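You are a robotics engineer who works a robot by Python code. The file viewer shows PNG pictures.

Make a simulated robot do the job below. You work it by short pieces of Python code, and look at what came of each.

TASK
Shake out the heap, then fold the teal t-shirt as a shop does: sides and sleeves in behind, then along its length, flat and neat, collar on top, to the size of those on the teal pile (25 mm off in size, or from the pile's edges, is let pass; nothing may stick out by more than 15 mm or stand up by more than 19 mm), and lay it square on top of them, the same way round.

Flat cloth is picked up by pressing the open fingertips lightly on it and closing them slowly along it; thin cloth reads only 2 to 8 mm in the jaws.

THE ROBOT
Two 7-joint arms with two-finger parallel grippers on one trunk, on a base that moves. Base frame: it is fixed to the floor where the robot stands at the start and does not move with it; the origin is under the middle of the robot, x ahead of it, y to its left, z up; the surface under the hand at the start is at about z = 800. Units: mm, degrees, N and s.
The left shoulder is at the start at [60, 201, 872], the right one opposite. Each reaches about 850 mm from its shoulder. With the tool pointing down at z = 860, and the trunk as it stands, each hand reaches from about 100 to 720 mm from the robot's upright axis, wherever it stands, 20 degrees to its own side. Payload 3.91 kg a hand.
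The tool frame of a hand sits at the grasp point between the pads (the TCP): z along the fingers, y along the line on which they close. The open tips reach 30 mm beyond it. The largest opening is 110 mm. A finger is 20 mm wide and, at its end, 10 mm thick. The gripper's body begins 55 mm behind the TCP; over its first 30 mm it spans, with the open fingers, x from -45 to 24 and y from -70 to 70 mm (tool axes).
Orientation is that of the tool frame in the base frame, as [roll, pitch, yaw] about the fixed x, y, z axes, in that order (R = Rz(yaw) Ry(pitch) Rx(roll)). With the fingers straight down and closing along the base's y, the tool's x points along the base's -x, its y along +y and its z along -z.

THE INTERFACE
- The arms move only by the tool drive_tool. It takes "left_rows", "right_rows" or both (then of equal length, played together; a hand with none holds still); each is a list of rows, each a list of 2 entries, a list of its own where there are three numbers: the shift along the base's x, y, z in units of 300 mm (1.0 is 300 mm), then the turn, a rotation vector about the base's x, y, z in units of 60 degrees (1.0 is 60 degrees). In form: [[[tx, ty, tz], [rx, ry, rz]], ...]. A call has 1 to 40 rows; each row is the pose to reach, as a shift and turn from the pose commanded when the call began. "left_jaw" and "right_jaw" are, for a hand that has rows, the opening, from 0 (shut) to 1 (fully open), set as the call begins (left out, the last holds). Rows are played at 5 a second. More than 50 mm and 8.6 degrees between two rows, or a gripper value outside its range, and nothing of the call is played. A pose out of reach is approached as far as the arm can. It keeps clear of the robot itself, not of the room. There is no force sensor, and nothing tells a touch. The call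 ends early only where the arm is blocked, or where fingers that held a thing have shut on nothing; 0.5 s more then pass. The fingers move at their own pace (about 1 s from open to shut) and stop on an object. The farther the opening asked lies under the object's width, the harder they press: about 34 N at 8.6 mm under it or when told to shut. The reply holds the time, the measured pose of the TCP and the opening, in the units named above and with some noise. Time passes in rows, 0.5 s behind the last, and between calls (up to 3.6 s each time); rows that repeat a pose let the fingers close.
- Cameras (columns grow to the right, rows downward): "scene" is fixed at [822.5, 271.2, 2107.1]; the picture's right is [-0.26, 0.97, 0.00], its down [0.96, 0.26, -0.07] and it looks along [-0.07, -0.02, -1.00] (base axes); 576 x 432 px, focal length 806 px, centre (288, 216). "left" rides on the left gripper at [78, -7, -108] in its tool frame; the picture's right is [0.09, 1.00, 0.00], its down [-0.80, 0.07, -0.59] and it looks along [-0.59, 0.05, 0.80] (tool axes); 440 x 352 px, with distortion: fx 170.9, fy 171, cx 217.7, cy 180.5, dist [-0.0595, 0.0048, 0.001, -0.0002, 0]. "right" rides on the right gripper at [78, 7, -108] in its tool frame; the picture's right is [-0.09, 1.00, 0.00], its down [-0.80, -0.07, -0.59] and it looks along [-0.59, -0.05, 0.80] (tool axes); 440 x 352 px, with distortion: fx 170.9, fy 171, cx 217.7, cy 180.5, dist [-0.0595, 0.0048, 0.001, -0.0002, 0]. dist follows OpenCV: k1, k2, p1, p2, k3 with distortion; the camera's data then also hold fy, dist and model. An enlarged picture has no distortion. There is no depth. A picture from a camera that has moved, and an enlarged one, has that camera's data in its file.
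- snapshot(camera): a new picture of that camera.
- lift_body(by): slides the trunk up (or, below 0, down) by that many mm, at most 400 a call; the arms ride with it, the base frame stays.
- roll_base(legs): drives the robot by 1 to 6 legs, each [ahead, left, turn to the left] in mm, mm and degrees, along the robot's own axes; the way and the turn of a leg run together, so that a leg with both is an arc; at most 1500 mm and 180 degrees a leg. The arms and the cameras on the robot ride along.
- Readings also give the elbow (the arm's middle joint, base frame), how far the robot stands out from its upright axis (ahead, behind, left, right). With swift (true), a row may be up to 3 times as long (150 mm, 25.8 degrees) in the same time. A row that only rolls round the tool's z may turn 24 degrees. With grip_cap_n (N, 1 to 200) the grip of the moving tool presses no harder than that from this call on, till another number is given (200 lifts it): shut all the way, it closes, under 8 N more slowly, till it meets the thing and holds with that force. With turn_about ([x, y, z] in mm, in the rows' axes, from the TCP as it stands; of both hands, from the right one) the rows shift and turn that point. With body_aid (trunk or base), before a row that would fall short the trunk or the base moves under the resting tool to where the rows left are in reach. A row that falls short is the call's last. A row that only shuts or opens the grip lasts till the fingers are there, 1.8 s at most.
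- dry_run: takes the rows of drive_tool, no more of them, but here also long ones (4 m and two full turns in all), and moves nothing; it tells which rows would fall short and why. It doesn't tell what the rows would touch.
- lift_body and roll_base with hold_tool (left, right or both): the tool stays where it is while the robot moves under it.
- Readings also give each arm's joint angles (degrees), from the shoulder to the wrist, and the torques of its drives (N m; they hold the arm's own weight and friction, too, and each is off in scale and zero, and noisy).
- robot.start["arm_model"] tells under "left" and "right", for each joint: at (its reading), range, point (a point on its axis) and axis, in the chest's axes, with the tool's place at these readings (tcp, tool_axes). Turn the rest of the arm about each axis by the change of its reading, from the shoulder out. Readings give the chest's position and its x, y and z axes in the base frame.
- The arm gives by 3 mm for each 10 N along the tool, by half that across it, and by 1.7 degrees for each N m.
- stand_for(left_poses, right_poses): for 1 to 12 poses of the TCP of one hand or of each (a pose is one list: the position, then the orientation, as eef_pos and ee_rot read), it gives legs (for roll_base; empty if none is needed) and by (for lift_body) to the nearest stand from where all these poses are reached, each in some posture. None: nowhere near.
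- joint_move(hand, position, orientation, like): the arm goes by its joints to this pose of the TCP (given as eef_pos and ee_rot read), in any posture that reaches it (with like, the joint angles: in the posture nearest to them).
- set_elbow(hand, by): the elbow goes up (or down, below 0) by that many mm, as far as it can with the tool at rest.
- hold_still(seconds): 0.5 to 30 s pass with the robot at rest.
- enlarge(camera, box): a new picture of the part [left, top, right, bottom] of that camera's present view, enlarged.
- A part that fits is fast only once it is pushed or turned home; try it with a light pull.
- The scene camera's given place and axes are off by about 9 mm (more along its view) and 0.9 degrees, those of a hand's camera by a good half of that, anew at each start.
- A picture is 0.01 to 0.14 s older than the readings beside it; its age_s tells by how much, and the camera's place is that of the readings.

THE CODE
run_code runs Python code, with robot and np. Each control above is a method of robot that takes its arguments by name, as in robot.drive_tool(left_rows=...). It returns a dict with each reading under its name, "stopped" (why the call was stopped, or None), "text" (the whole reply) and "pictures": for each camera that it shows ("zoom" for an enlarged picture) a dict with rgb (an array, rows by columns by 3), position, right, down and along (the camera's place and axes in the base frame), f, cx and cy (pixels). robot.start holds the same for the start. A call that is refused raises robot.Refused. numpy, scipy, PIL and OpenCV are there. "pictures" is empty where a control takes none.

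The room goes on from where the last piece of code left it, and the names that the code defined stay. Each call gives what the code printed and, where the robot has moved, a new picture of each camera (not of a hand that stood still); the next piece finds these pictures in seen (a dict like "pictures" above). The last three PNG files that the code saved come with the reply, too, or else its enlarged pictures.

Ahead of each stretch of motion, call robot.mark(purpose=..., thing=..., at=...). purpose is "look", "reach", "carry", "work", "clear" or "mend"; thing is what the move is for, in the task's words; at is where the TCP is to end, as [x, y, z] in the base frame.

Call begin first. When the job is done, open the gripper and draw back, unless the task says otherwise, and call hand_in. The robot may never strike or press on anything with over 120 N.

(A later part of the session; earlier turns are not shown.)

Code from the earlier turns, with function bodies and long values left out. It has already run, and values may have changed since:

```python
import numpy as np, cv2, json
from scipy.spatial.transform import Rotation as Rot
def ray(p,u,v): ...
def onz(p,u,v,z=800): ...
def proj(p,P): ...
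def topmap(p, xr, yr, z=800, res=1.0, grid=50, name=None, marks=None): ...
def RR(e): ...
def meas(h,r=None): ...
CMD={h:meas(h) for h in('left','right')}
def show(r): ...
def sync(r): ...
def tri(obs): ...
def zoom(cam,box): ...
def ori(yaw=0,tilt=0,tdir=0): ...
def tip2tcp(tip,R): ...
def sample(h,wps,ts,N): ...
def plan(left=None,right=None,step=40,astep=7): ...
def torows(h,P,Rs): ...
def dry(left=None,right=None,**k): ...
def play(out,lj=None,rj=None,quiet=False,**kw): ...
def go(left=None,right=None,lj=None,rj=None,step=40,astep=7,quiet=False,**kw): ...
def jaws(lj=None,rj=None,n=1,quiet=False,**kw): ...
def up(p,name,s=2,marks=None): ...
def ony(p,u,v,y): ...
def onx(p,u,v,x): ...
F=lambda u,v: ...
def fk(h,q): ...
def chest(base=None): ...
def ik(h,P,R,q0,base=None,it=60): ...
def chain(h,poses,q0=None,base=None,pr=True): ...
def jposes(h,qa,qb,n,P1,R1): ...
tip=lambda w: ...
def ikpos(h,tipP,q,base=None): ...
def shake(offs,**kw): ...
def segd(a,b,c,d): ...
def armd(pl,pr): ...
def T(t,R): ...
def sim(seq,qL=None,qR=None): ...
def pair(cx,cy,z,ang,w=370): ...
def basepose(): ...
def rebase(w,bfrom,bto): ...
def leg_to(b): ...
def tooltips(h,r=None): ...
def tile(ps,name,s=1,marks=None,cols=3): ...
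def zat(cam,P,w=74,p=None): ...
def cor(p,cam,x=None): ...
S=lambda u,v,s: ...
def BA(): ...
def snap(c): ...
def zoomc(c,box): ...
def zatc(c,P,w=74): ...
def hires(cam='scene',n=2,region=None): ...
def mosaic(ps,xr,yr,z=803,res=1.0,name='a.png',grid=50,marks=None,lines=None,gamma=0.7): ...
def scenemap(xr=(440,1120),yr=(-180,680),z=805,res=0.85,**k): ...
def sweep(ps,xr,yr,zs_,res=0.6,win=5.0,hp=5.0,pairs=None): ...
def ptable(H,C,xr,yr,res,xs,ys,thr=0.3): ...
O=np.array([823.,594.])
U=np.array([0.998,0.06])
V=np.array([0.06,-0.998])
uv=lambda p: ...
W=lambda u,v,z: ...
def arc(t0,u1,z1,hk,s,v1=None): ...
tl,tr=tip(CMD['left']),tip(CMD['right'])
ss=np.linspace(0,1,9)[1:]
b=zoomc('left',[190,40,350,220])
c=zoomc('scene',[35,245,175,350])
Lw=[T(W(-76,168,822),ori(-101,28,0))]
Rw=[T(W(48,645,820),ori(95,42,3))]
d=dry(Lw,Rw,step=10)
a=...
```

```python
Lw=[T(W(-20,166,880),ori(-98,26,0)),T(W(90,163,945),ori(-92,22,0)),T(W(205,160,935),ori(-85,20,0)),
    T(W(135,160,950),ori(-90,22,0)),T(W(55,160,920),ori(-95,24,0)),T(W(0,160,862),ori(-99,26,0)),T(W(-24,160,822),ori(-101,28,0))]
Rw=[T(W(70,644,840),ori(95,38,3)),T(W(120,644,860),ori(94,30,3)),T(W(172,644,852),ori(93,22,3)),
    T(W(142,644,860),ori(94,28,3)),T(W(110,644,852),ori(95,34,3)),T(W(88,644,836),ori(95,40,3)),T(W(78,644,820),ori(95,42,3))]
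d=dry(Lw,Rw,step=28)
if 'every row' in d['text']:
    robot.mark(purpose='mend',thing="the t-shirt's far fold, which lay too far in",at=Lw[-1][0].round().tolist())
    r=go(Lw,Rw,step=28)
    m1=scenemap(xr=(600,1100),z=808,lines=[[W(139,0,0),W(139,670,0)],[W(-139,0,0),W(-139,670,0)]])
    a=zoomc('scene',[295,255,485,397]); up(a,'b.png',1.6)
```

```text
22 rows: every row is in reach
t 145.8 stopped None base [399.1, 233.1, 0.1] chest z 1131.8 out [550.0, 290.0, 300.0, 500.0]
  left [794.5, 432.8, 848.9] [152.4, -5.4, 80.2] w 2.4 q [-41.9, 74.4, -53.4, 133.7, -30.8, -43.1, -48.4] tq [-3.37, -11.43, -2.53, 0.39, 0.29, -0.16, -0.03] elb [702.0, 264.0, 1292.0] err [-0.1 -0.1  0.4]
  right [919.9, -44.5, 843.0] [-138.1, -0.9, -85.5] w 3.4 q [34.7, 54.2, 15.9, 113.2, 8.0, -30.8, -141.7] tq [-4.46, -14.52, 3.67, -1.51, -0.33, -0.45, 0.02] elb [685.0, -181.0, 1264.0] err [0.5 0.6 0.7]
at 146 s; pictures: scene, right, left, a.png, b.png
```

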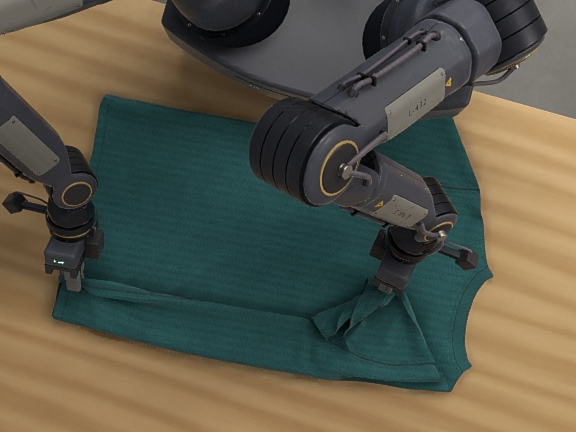

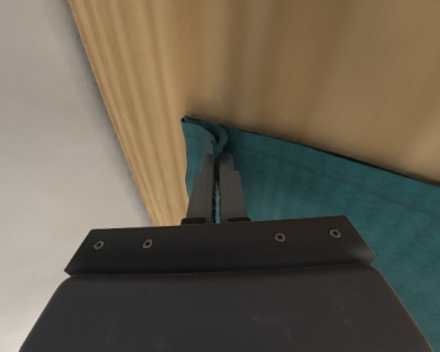

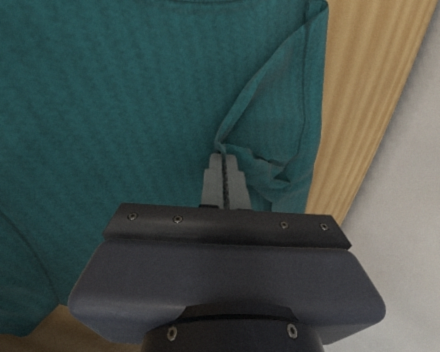

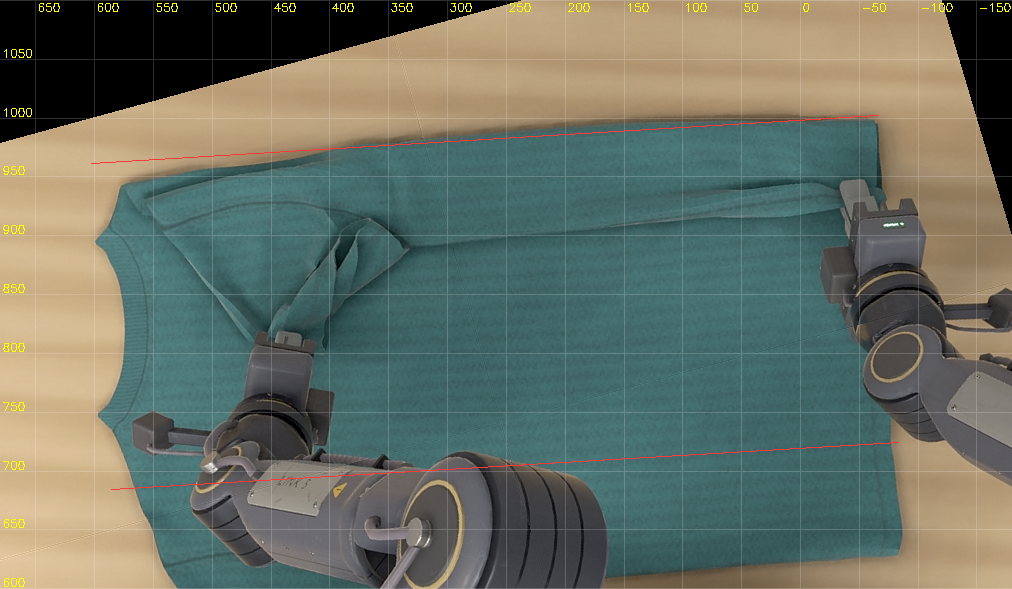

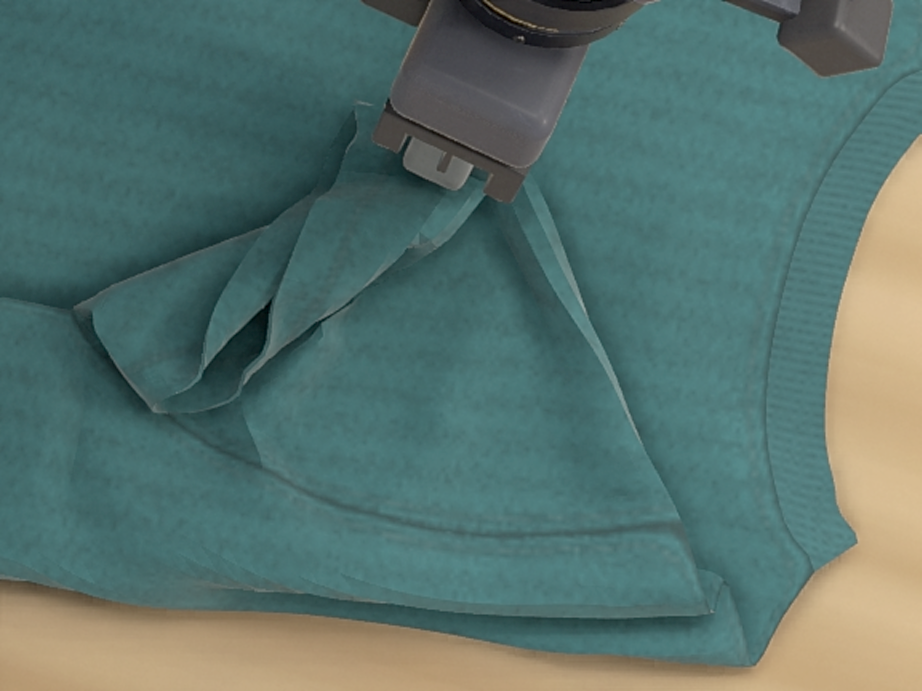

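```python
Lw=[T(W(30,158,885),ori(-97,26,0)),T(W(140,152,945),ori(-88,22,0)),T(W(260,146,905),ori(-78,22,0)),T(W(324,142,828),ori(-72,25,0))]
Rw=[T(W(95,644,842),ori(95,36,3)),T(W(140,644,862),ori(94,26,3)),T(W(188,644,848),ori(92,16,3)),T(W(209,644,818),ori(90,10,3))]
d=dry(Lw,Rw,step=30)
if 'every row' in d['text']:
    robot.mark(purpose='mend',thing="the t-shirt's far fold, doubled at the shoulder",at=Lw[-1][0].round().tolist())
    r=go(Lw,Rw,step=30)
    m1=scenemap(xr=(560,1160),z=805,lines=[[W(139,0,0),W(139,670,0)],[W(0,0,0),W(0,670,0)]])
```

```text
15 rows: every row is in reach
t 150.2 stopped None base [399.1, 233.1, 0.1] chest z 1131.7 out [770.0, 290.0, 350.0, 380.0]
  left [1142.3, 471.4, 854.8] [156.3, 7.6, 106.1] w 2.4 q [9.3, 75.4, 8.6, 45.1, -38.6, 36.6, -59.1] tq [-6.88, -19.97, 1.77, -5.27, -0.09, -0.5, 0.01] elb [783.0, 516.0, 1194.0] err [ 0.1 -0.3 -0.4]
  right [1066.0, -35.3, 847.2] [-170.1, 0.6, -90.0] w 3.4 q [-8.3, 75.7, -43.4, 54.8, 32.0, 46.6, -113.0] tq [-6.34, -18.51, -1.74, -5.46, 0.01, -0.24, 0.05] elb [784.0, 49.0, 1227.0] err [ 1.   1.1 -0.3]
at 150 s; pictures: scene, right, left, a.png
```

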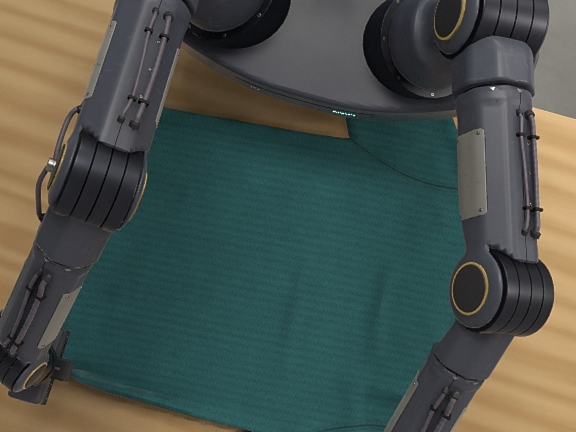

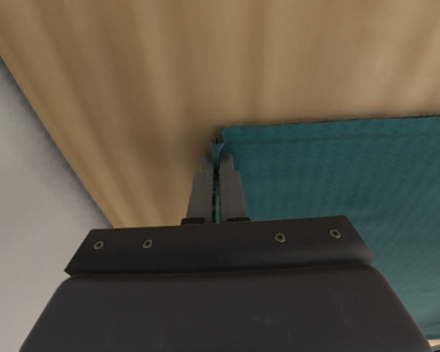

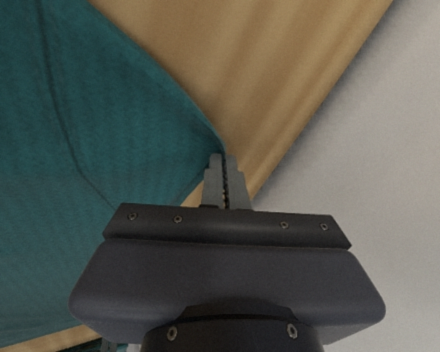

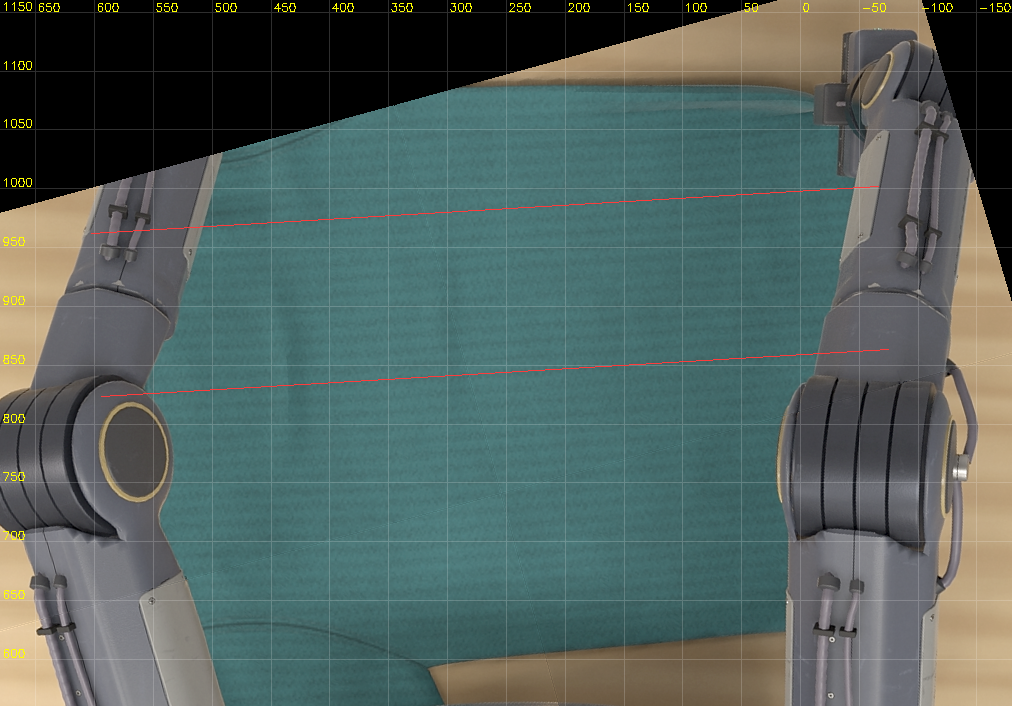

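```python
Lw=[T(W(308,142,850),ori(-76,25,0)),T(W(230,142,855),ori(-88,25,0)),T(W(130,145,858),ori(-96,25,0)),T(W(60,148,855),ori(-99,26,0)),T(W(0,151,842),ori(-101,27,0)),T(W(-26,152,823),ori(-101,28,0))]
Rw=[T(W(209,644,822),ori(90,12,3)),T(W(208,644,830),ori(91,16,3)),T(W(195,644,845),ori(93,24,3)),T(W(150,644,850),ori(94,32,3)),T(W(100,644,838),ori(95,40,3)),T(W(77,644,820),ori(95,42,3))]
d=dry(Lw,Rw,step=25)
if 'every row' in d['text']:
    robot.mark(purpose='work',thing="fold the t-shirt's far side and sleeve in",at=Lw[-1][0].round().tolist())
    r=go(Lw,Rw,step=25)
    m1=scenemap(xr=(600,1100),z=808,lines=[[W(139,0,0),W(139,670,0)],[W(-139,0,0),W(-139,670,0)]])
    a=zoomc('scene',[295,255,485,397]); up(a,'b.png',1.6)
```

```text
15 rows: every row is in reach
t 154.4 stopped None base [399.1, 233.1, 0.1] chest z 1132.0 out [550.0, 290.0, 310.0, 500.0]
  left [791.4, 439.9, 849.8] [152.7, -5.4, 79.9] w 2.4 q [-38.2, 70.9, -51.1, 134.2, -29.2, -41.9, -54.9] tq [-3.69, -10.51, -2.41, 0.67, 0.39, -0.34, -0.08] elb [711.0, 289.0, 1304.0] err [-0.7 -0.8  0.3]
  right [919.2, -45.0, 842.5] [-138.2, -1.3, -85.5] w 3.4 q [34.5, 54.2, 15.6, 113.2, 8.2, -31.2, -141.9] tq [-4.02, -13.83, 3.79, -1.57, -0.4, -0.53, 0.06] elb [686.0, -180.0, 1265.0] err [0.8 0.1 0.2]
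at 154 s; pictures: scene, right, left, a.png, b.png
```

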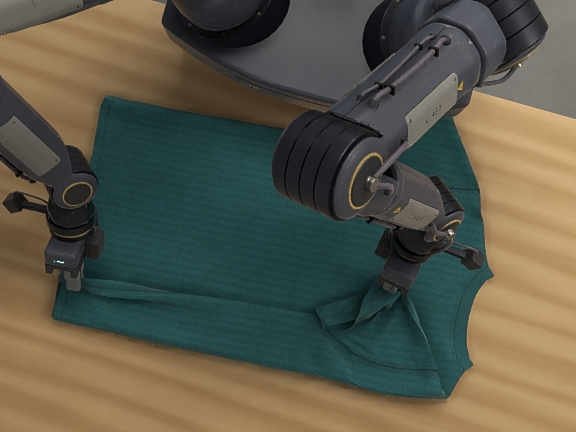

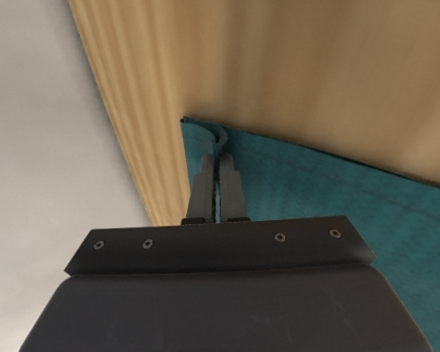

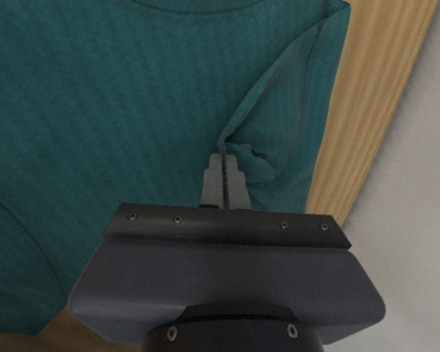

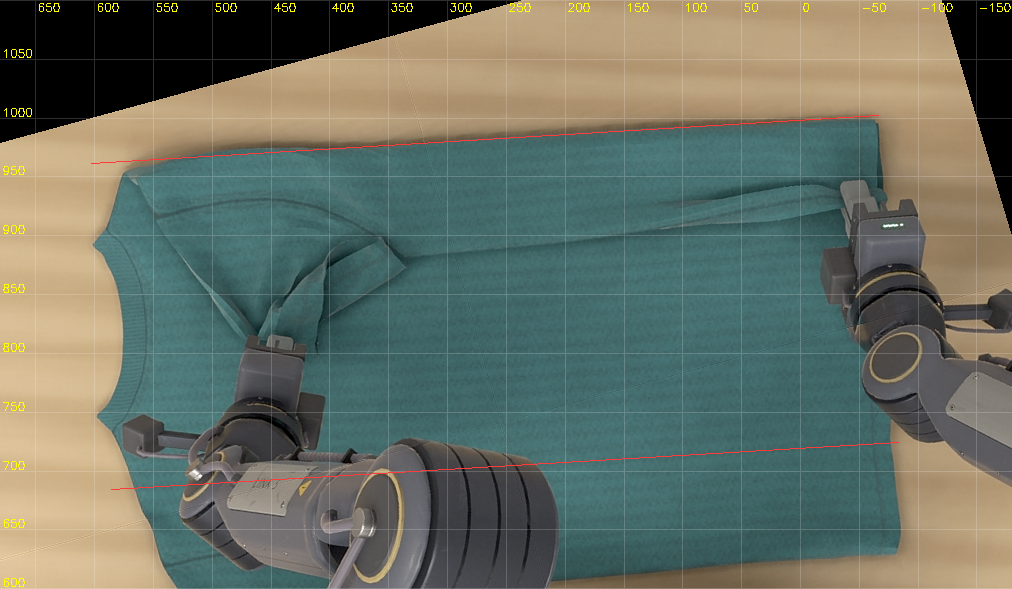

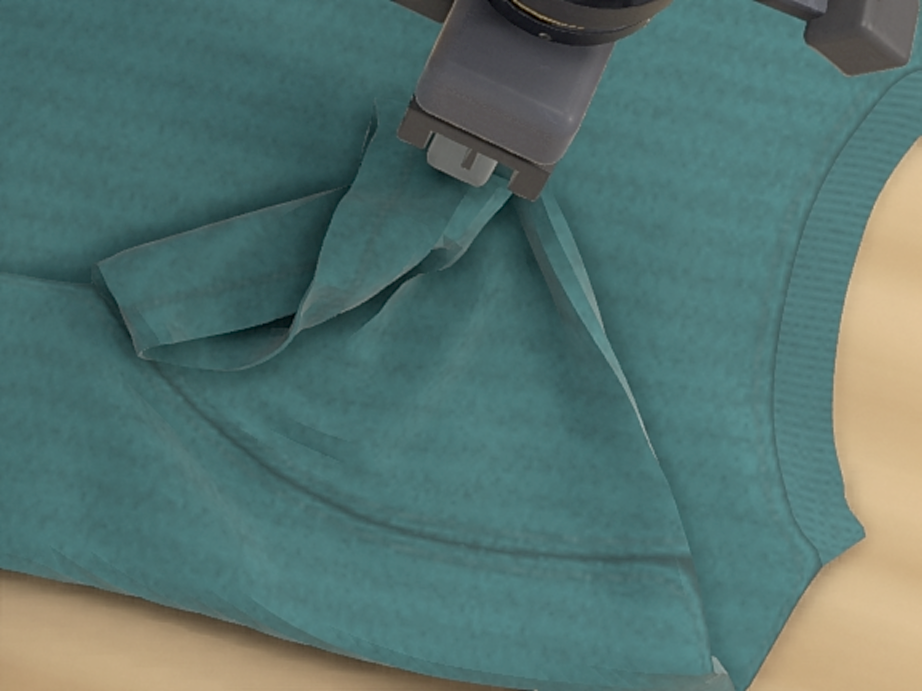

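```python
robot.mark(purpose='clear',thing="the t-shirt's far flap",at=W(-60,160,930).round().tolist())
r=go([T(W(-27,152,827),ori(-101,28,0))]*2,[T(W(76,644,826),ori(95,42,3))]*2,lj=0.3,rj=0.3,quiet=True)
r=go([T(W(-45,153,845),ori(-101,26,0)),T(W(-40,150,900),ori(-101,10,0))],[T(W(52,644,842),ori(95,40,3)),T(W(-20,660,910),ori(95,15,3))],step=[15,35])
m1=scenemap(xr=(600,1100),z=808,lines=[[W(139,0,0),W(139,670,0)],[W(-139,0,0),W(-139,670,0)]])
cs1=zoomc('scene',[295,255,485,397]); up(cs1,'b.png',1.6); cl1=zatc('left',(850,400,815),150); up(cl1,'c.png',2)
```

```text
t 157.2 stopped None base [399.1, 233.1, 0.1] chest z 1131.9 out [480.0, 290.0, 340.0, 410.0]
  left [787.2, 442.7, 929.5] [170.5, -1.8, 79.0] w 33.4 q [-6.5, 30.9, -9.0, 127.1, -52.7, 19.0, -54.0] tq [-3.74, -9.34, 0.84, -2.25, 0.01, -0.15, -0.03] elb [633.0, 518.0, 1411.0] err [ 0.3  0.8 -0. ]
  right [835.5, -65.6, 939.8] [-165.1, -0.3, -85.0] w 33.4 q [-15.9, 34.1, -40.2, 117.8, 28.2, 16.2, -138.9] tq [-4.01, -8.86, -0.17, -3.97, -0.1, -0.24, 0.1] elb [642.0, -13.0, 1413.0] err [0.6 0.7 0.8]
at 157 s; pictures: scene, right, left, a.png, b.png, c.png
```

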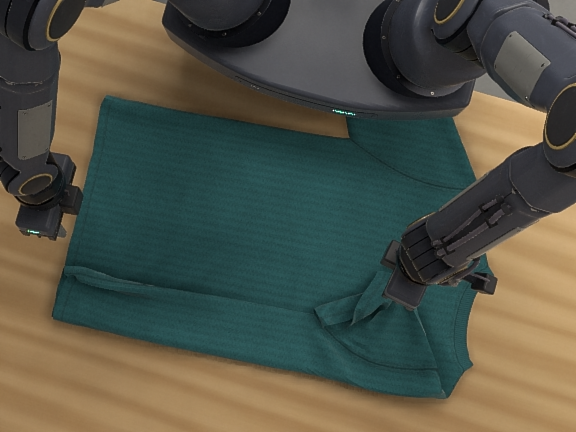

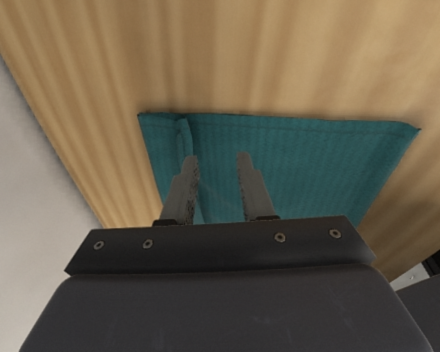

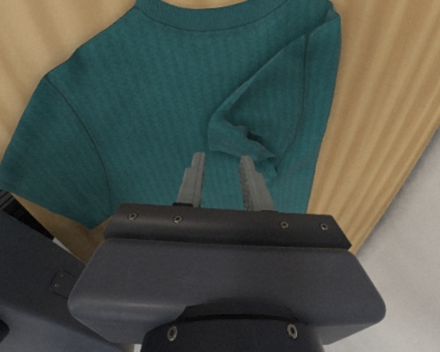

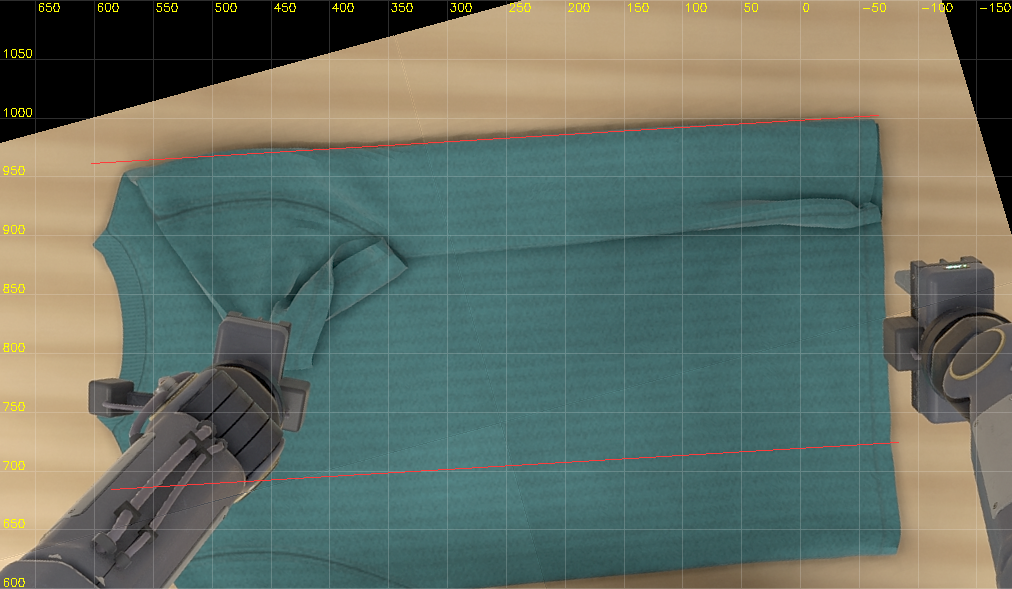

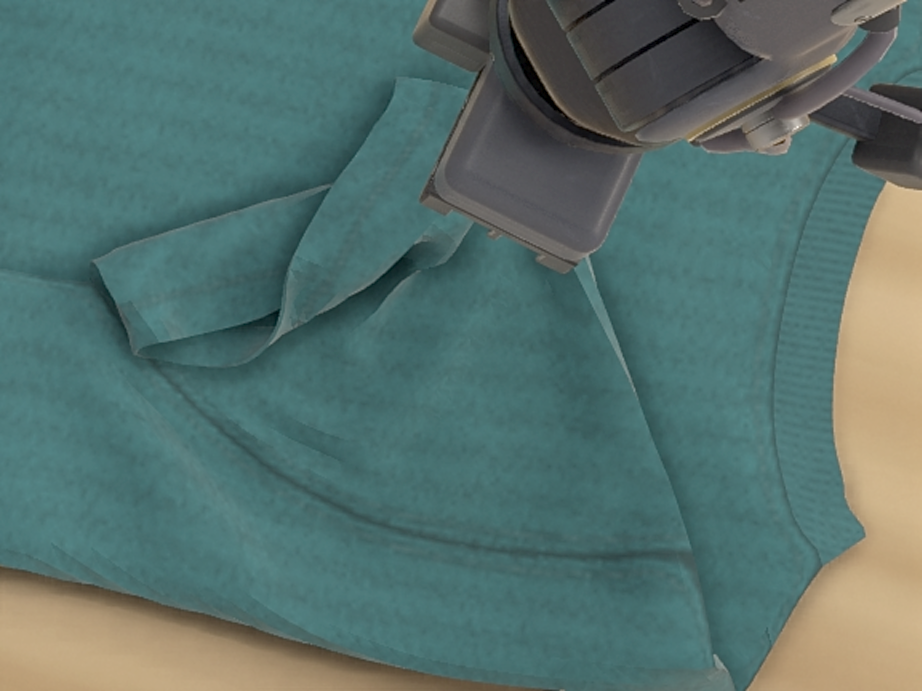

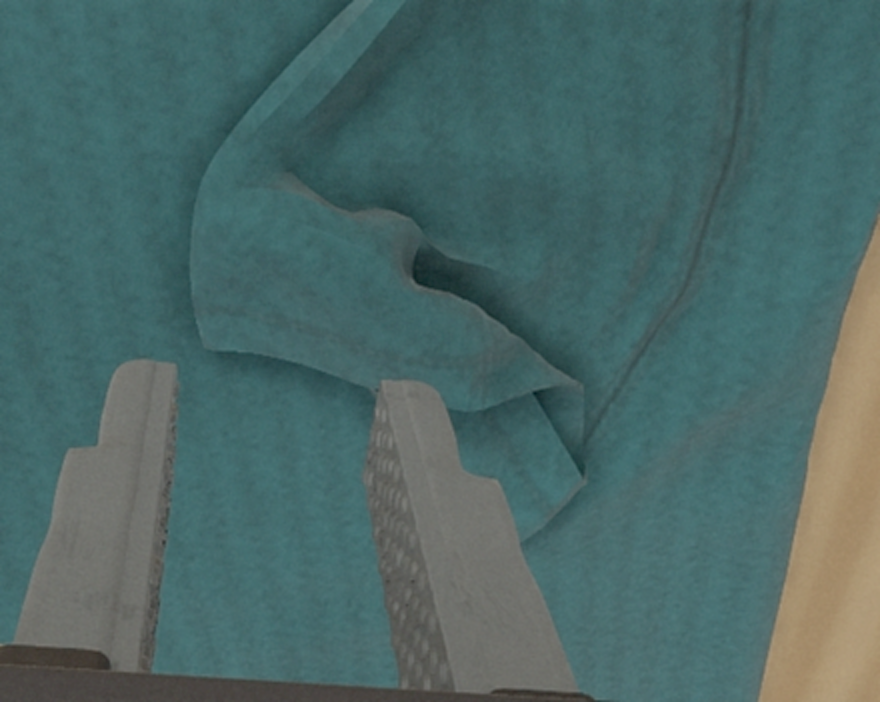

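```python
xr,yr=(770,990),(310,560)
cl2=zatc('left',(890,470,815),150)
H,C=sweep([cl1,cs1],xr,yr,np.arange(796,850,1.0),win=4)
ptable(H,C,xr,yr,0.6,range(980,775,-10),range(540,315,-12),0.4)
for a,b in [((140,355),(586,480)),((400,78),(205,348)),((275,340),(580,386)),((290,265),(470,410)),((420,243),(415,285))]:
    print(tri([(cs1,)+S(*a,1.6),(cl1,)+S(*b,2)]))
hs=zoomc('scene',[40,240,170,337]); hr=zatc('right',(925,-10,812),110)
up(hs,'a.png',1.5); up(hr,'b.png',2)
xr,yr=(870,1010),(-75,120)
H,C=sweep([hr,hs],xr,yr,np.arange(796,850,1.0),win=4)
ptable(H,C,xr,yr,0.6,range(1000,875,-8),range(110,-70,-15),0.4)
```

```text
x\y    540   528   516   504   492   480   468   456   444   432   420   408   396   384   372   360   348   336   324
 980     .     .     .     .     .     .     .     .     .     .   796   796   807   807   807   807   806   834     .
 970     .     .     .     .     .     .   797   801   808   796   799   800     .     .     .     .     .   833     .
 960     .     .     .     .     .     .     .     .     .     .   819     .   832   833   835   836   843   840     .
 950     .     .     .     .     .     .     .   810   831   833   844   847   823   824   835   818   816   815     .
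 940     .     .     .     .     .     .   808   809   809   810   834   811   814   823   849   817   814   813     .
 930     .     .     .     .     .     .   808   809   810   810   811   810   811     .   797   831   814   813     .
 920     .     .     .     .     .     .   808   812   811   813   813   812   811   811   819     .   813   812   812
 910     .     .     .     .     .     .   836   836   812   816   814   812   811   809   809   812   815   832   810
 900     .     .     .     .     .     .   810   812   812     .   812   811   810   810   810   810   821   798   811
 890     .     .     .     .     .   838   812   811   816   814   812   811   823   817   814   821   822     .   838
 880     .     .     .     .     .   840   812   814   815   813   813   819   829   846   819   821   824   822   842
 870     .     .     .     .     .     .   810   815   814   814   838   826   831   831   819   813   826     .     .
 860     .     .     .     .     .     .   813   817   816   820   826   832   832   841   848   798   849     .   802
 850     .     .     .     .     .   815   816   802   818   822   827   834   806   814   813     .   805     .   800
 840     .     .     .     .     .   818   816   817   825   830   834   838   807   801     .   849   849     .   806
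 830     .     .     .     .     .     .     .   821   824   836   831   828   823   807   805   812   805   806   807
 820     .     .     .     .   849   849   827     .     .     .   825   820   817   807   806   806   806   807   807
 810     .     .     .     .   841     .     .   842   823     .   846   816   815   807   807   820   807   807   807
 800     .     .     .     .   848     .   818     .     .     .   818   814   807   806   806   806   807   807   806
 790     .     .     .     .     .   812   842   813     .   836   815   812   807   830   816   807     .   849   839
 780     .     .     .     .     .     .     .   843     .     .     .     .   845   837   818     .     .     .     .
(array([896.9, 355.9, 820.7]), [1.1, 1.1])
(array([788.8, 415.8, 813.2]), [0.4, 0.4])
(array([881.9, 396.9, 835.2]), [1.2, 1.2])
(array([855.6, 394.5, 831.7]), [1.1, 1.1])
(array([838.6, 433.2, 835.4]), [0.0, 0.0])
x\y    110    95    80    65    50    35    20     5   -10   -25   -40   -55
1000     .     .     .     .     .   830   810   807   807   807   807   807
 992     .     .     .   827   842     .   801   796   798   796   802   810
 984     .   799   829   842   842   798   800   825   796     .     .   809
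 976   796   807   827   839   841   840   841   820   817   818   815   808
 968     .     .   827   839   820   817   818   819   817   817   847   807
 960     .     .     .     .   820   817   816   817     .   820   835   807
 952     .     .     .     .     .   839   815   817   842   815   813   808
 944     .     .     .   803     .     .   837   840   846     .   831   828
 936     .     .   803     .     .     .   841   843   844   840   837   828
 928     .     .   803     .   808     .   841   827   828   825   827     .
 920     .   796     .     .     .   801   840   824     .   829   825   814
 912     .   796     .   827   840     .   805     .     .   828   821   817
 904     .     .     .   816   811   821   808     .   849   822   820   818
 896     .     .     .     .     .     .     .   809   809   810   811   802
 888     .     .     .   809   816   814   815   810   811   812   813   849
 880     .     .     .     .   814   815   815   811   812   812   817   802
at 157 s; pictures: a.png, b.png
```

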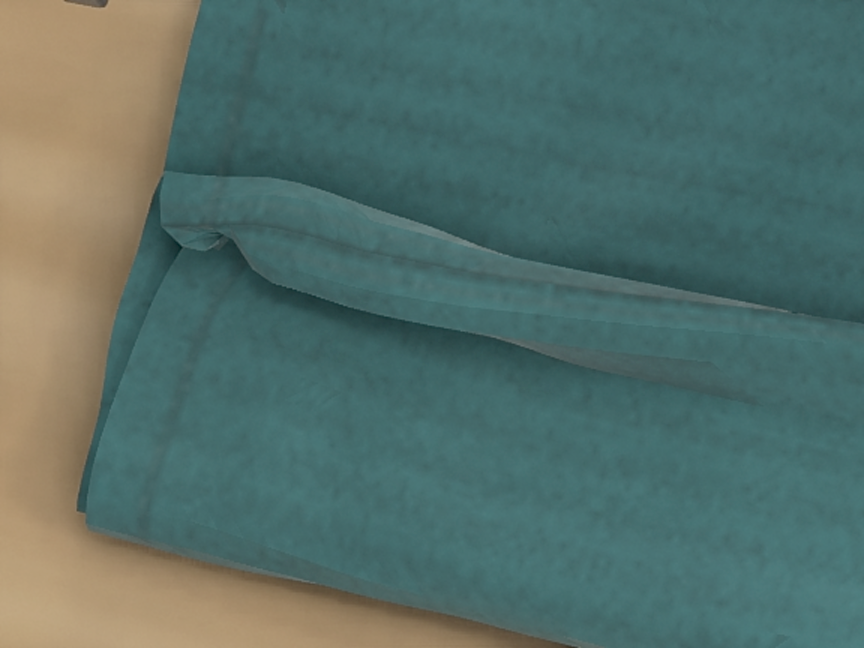

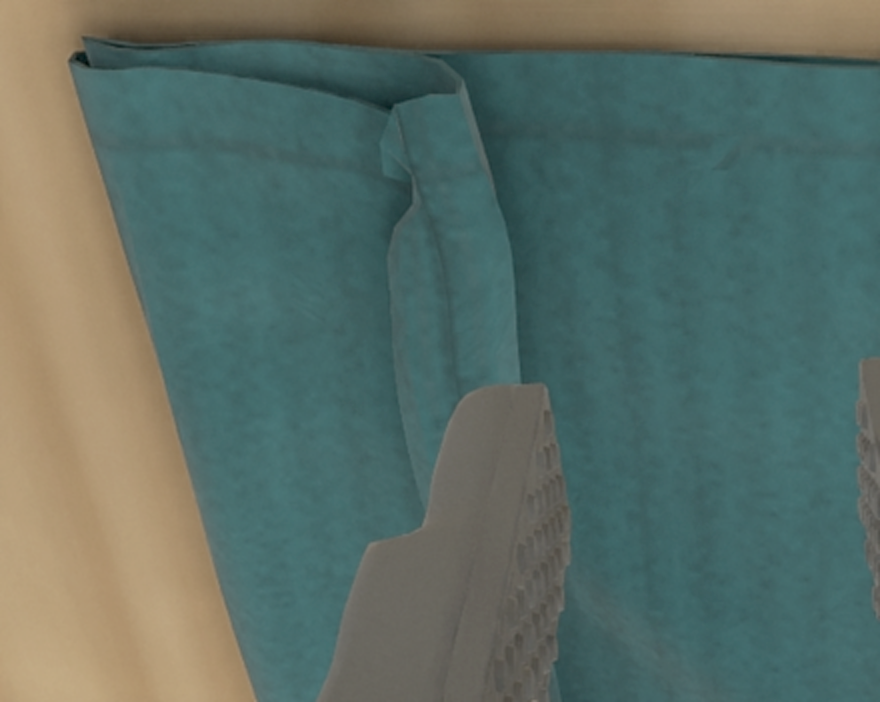

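```python
Lw=[T((880,410,880),ori(-130)),T((918,391,845),ori(-147)),T((914,389,817),ori(-147)),T((870,361,815),ori(-147)),T((826,333,813),ori(-147)),T((805,320,850),ori(-140)),T((770,370,930),ori(-110))]
Rw=[T((900,-40,875),ori(94,5,0)),T((934,-28,840),ori(93)),T((932,-28,815),ori(93)),T((900,-30,814),ori(93)),T((862,-32,813),ori(93)),T((845,-34,850),ori(93)),T((820,-60,930),ori(93))]
d=dry(Lw,Rw,step=[35,25,14,14,14,20,35])
if 'every row' in d['text']:
    robot.mark(purpose='work',thing="smooth the t-shirt's far cuff and flap",at=[826,333,843])
    r=go(Lw,Rw,lj=0.25,rj=0.3,step=[35,25,14,14,14,20,35])
    m1=scenemap(xr=(600,1100),z=808,lines=[[W(139,0,0),W(139,670,0)],[W(-139,0,0),W(-139,670,0)]])
    cl1=zatc('left',(850,390,815),150); up(cl1,'b.png',2); hr=zatc('right',(925,-10,812),110); up(hr,'c.png',2)
```

```text
23 rows: every row is in reach
t 162.3 stopped None base [399.1, 233.1, 0.1] chest z 1132.5 out [480.0, 290.0, 340.0, 400.0]
  left [770.0, 370.2, 959.8] [-179.8, 0.1, 69.8] w 27.4 q [-8.7, 31.8, 5.6, 121.8, -38.1, 38.0, -63.8] tq [-3.99, -9.47, 1.98, -3.01, -0.02, 0.09, -0.03] elb [636.0, 510.0, 1412.0] err [-0.   0.2 -0.2]
  right [821.0, -59.0, 960.0] [-179.9, 0.0, -86.9] w 33.4 q [-28.8, 40.8, -54.7, 110.4, 21.3, 38.5, -125.8] tq [-3.99, -8.71, -0.97, -4.11, -0.06, -0.12, 0.09] elb [654.0, 46.0, 1410.0] err [ 1.  1. -0.]
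at 162 s; pictures: scene, right, left, a.png, b.png, c.png
```

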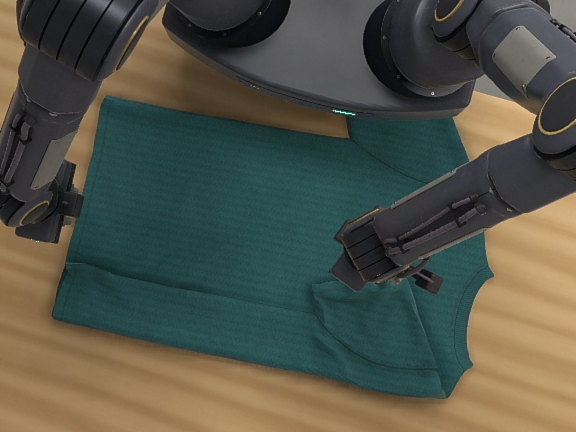

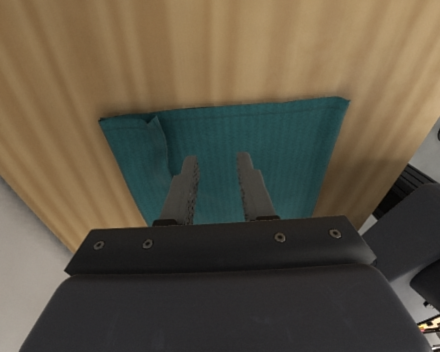

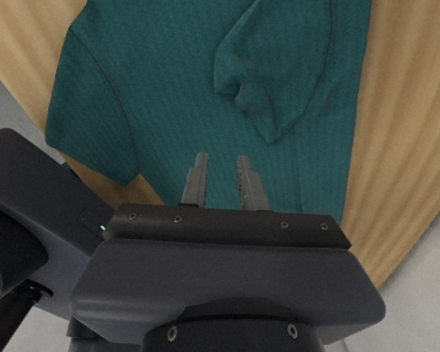

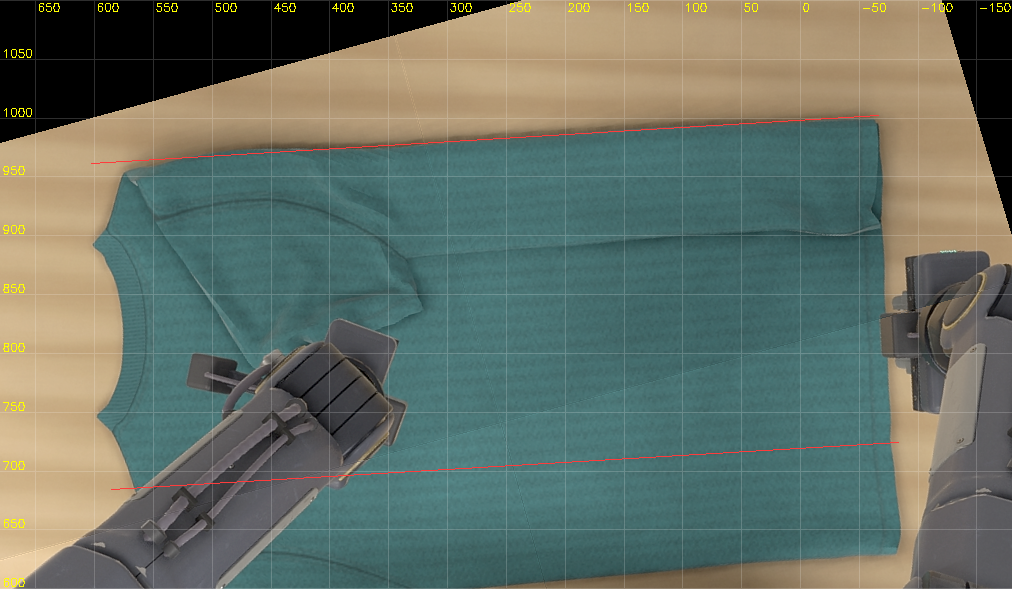

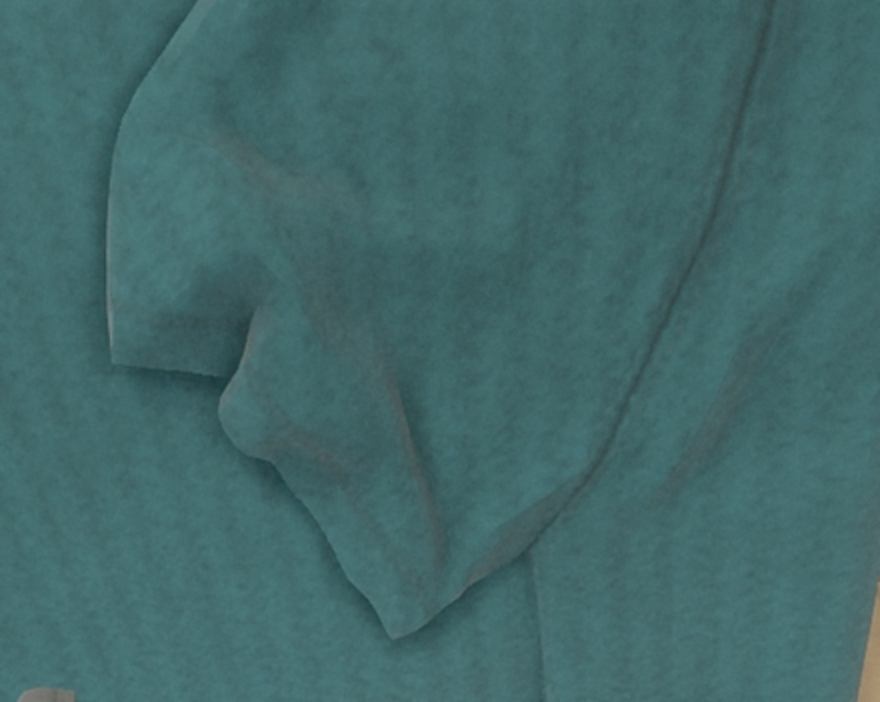

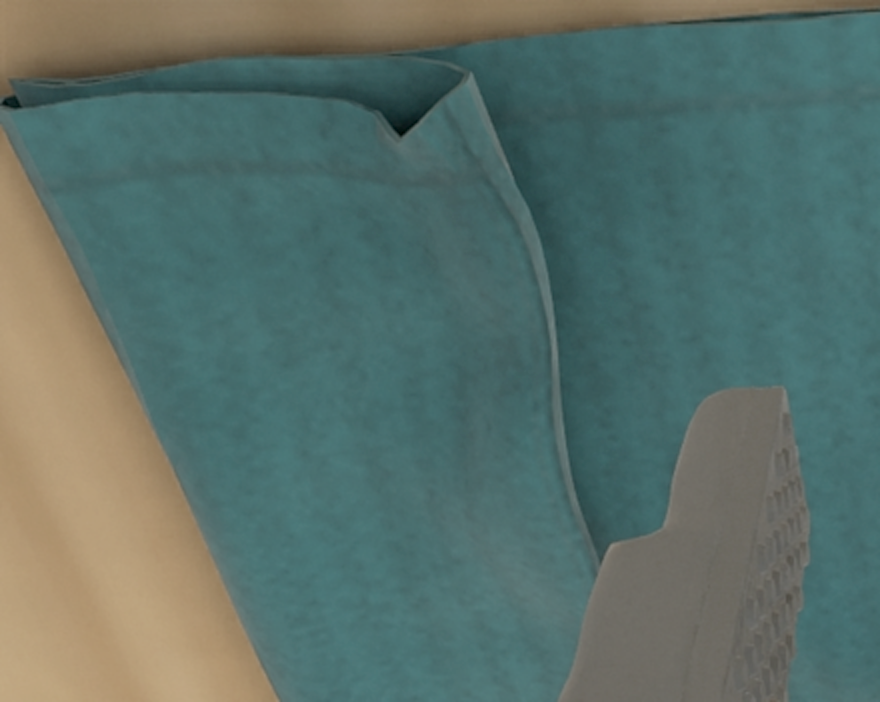

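```python
robot.mark(purpose='reach',thing="the t-shirt's near cuff and near hem corner",at=[500,415,830])
r=robot.roll_base(legs=[leg_to((215,175,0))]); sync(r); show(r)
m1=scenemap(xr=(420,1050),z=805,lines=[[W(139,0,0),W(139,670,0)],[W(-139,0,0),W(-139,670,0)]])
x=mosaic([snap('left')]+hires('left',2,(0,0,440,220)),(400,900),(200,660),z=804,res=0.6,name='b.png')
```

```text
t 164.2 stopped None base [219.7, 177.4, -0.2] chest z 1132.5 out [480.0, 290.0, 340.0, 400.0]
  left [588.0, 312.5, 960.0] [-179.8, 0.1, 69.6] w 27.4 q [-8.8, 31.8, 5.6, 121.9, -38.1, 37.9, -63.8] tq [-3.66, -9.88, 1.89, -3.09, 0.0, 0.01, -0.02] elb [455.0, 452.0, 1412.0] err [0. 0. 0.]
  right [638.3, -116.6, 960.6] [-179.9, 0.0, -87.0] w 33.4 q [-28.9, 40.7, -54.8, 110.6, 21.3, 38.5, -125.7] tq [-3.68, -9.04, -1.14, -4.41, -0.07, -0.08, 0.08] elb [472.0, -11.0, 1410.0] err [0. 0. 0.]
at 164 s; pictures: scene, right, left, a.png, b.png
```

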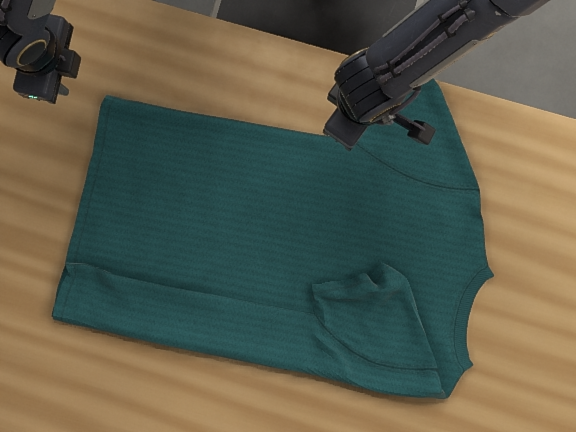

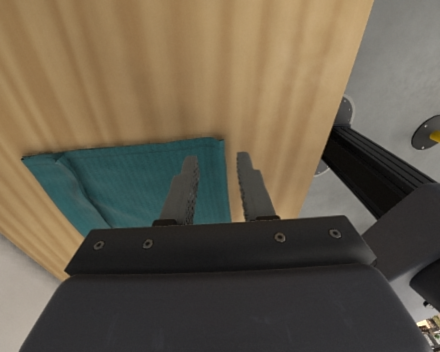

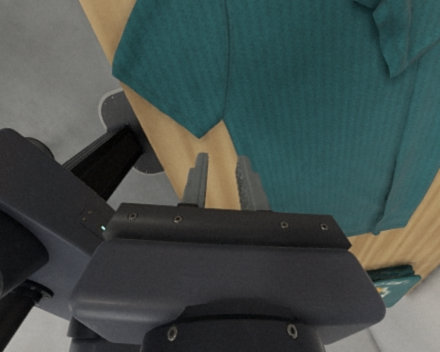

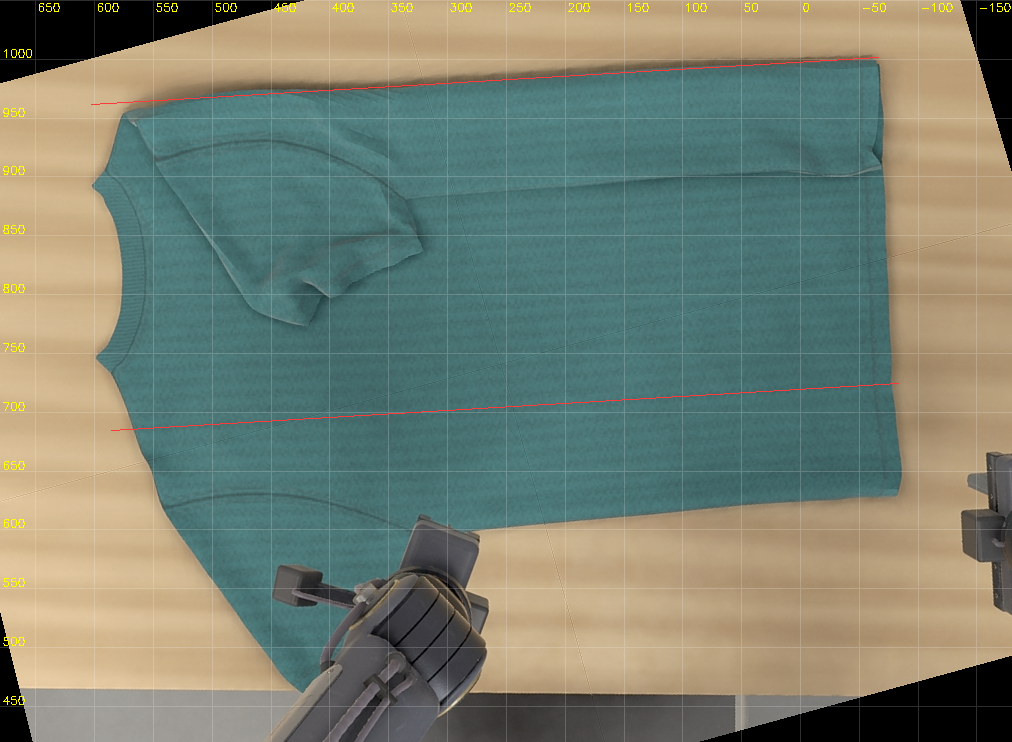

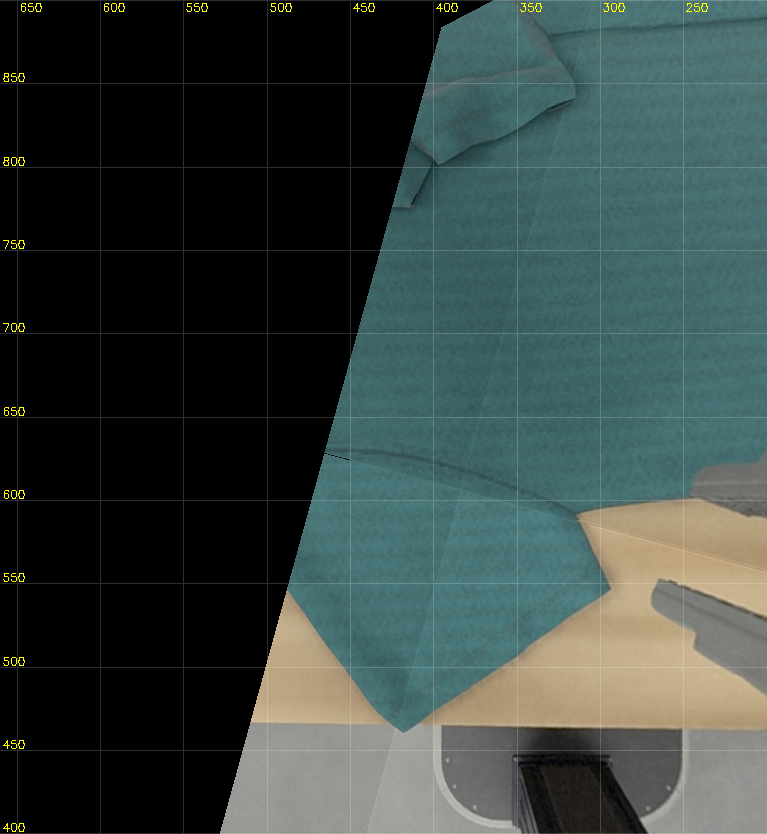

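```python
nL=np.array([0.617,-0.787,0]); nR=np.array([0.998,0.06,0])
cL=np.array([493.5,428.5,800]); cR=np.array([641.,-58,800])
Lw=[T(cL+[0,0,50],ori(-142)),T(cL+[0,0,14],ori(-142)),T(cL,ori(-142))]
Rw=[T(cR+[0,0,50],ori(93)),T(cR+[0,0,14],ori(93)),T(cR,ori(93))]
d=dry(Lw,Rw,step=[40,25,10])
if 'every row' in d['text']:
    r=go(Lw,Rw,lj=0.38,rj=0.38,step=[40,25,10])
    gl0=zatc('left',tip(CMD['left']),110); gr0=zatc('right',tip(CMD['right']),110)
    tile([gl0,gr0],'a.png',s=1.4,cols=2)
```

```text
9 rows: every row is in reach
t 166.7 stopped None base [219.8, 177.4, -0.2] chest z 1132.4 out [480.0, 290.0, 420.0, 340.0]
  left [493.9, 429.1, 831.8] [179.6, 0.0, 38.3] w 41.2 q [16.6, 44.9, -4.4, 137.3, -120.5, 17.9, -40.4] tq [-3.01, -9.15, 1.05, 0.74, 0.01, 0.17, 0.0] elb [508.0, 525.0, 1334.0] err [0.4 0.6 1.8]
  right [641.4, -57.2, 832.2] [-179.6, -0.1, -87.0] w 41.2 q [-18.4, 58.1, -36.5, 109.9, 32.9, 19.3, -127.0] tq [-4.37, -11.18, -0.2, -1.86, -0.01, -0.13, 0.08] elb [551.0, 0.0, 1332.0] err [0.4 0.8 2.2]
at 167 s; pictures: scene, right, left, a.png
```

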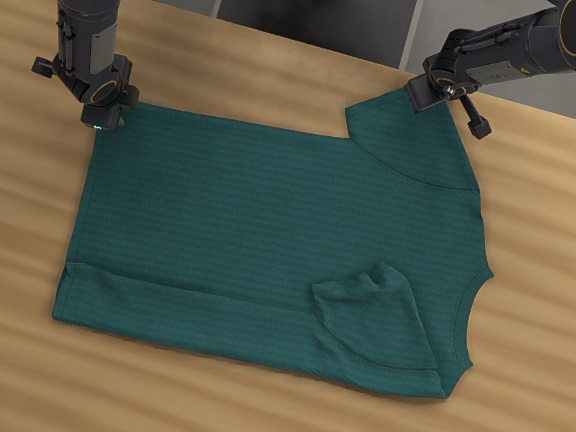

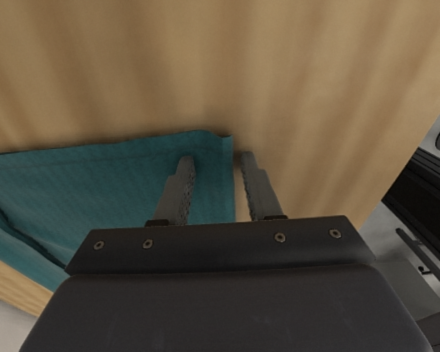

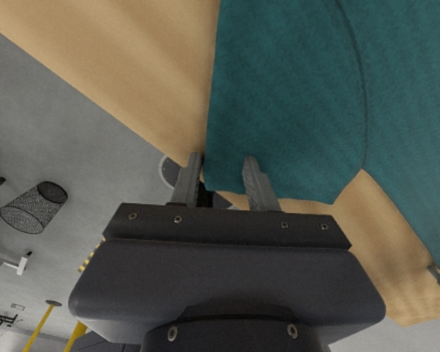

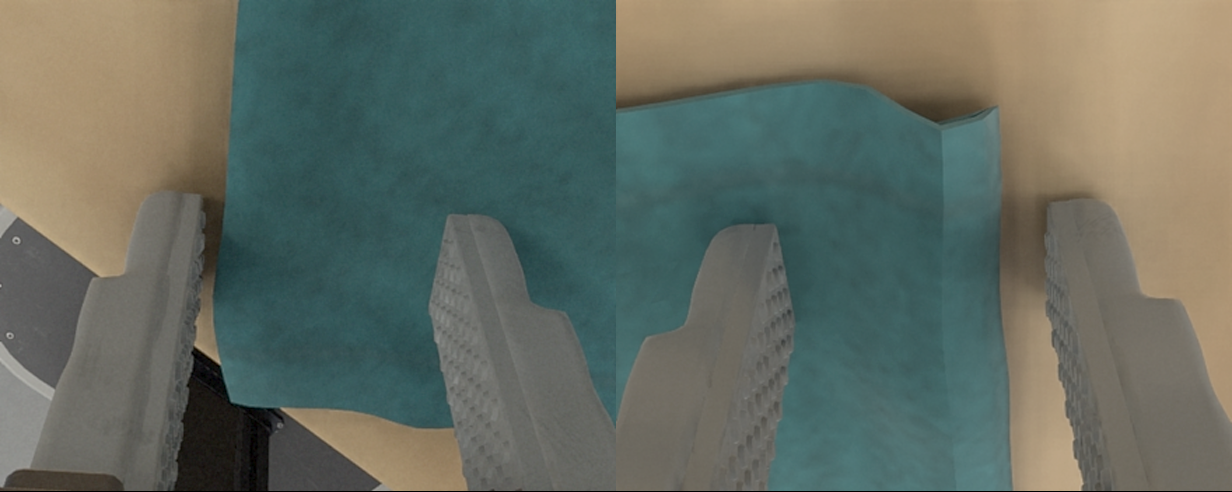

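```python
def closeshift(dl=None,dr=None,fr=(0.25,0.7,1,1,1)):
    out={h:(np.array([CMD[h][0]+np.array(d,float)*f for f in fr]),Rot.concatenate([CMD[h][1]]*len(fr))) for h,d in(('left',dl),('right',dr)) if d is not None}
    return play(out,0 if dl is not None else None,0 if dr is not None else None)
r=closeshift(nL*17,nR*17)
gl=zatc('left',tip(CMD['left']),110); gr=zatc('right',tip(CMD['right']),110)
tile([gl,gr],'b.png',s=1.4,cols=2)
m1=scenemap(xr=(420,1050),z=805,lines=[[W(139,0,0),W(139,670,0)],[W(-139,0,0),W(-139,670,0)]])
print(uv(tip(meas('left'))),uv(tip(meas('right'))))
```

```text
t 167.8 stopped None base [219.8, 177.4, -0.2] chest z 1132.3 out [500.0, 290.0, 400.0, 340.0]
  left [503.4, 415.9, 831.9] [-179.9, -0.2, 38.3] w 3.3 q [12.1, 46.1, -4.8, 136.1, -115.4, 17.8, -41.2] tq [-3.77, -9.18, 0.93, -0.1, 0.1, -0.33, -0.04] elb [518.0, 507.0, 1335.0] err [-0.6  0.8  1.9]
  right [657.5, -56.4, 832.3] [179.9, -0.2, -87.0] w 3.1 q [-19.2, 59.7, -37.8, 106.2, 32.0, 22.7, -125.0] tq [-4.01, -10.07, -0.52, -3.05, -0.02, -0.29, 0.1] elb [554.0, 8.0, 1326.0] err [-0.5  0.6  2.3]
[-329.59081008  158.46500212] [-204.24615286  639.27349309]
at 168 s; pictures: scene, right, left, b.png, a.png
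```

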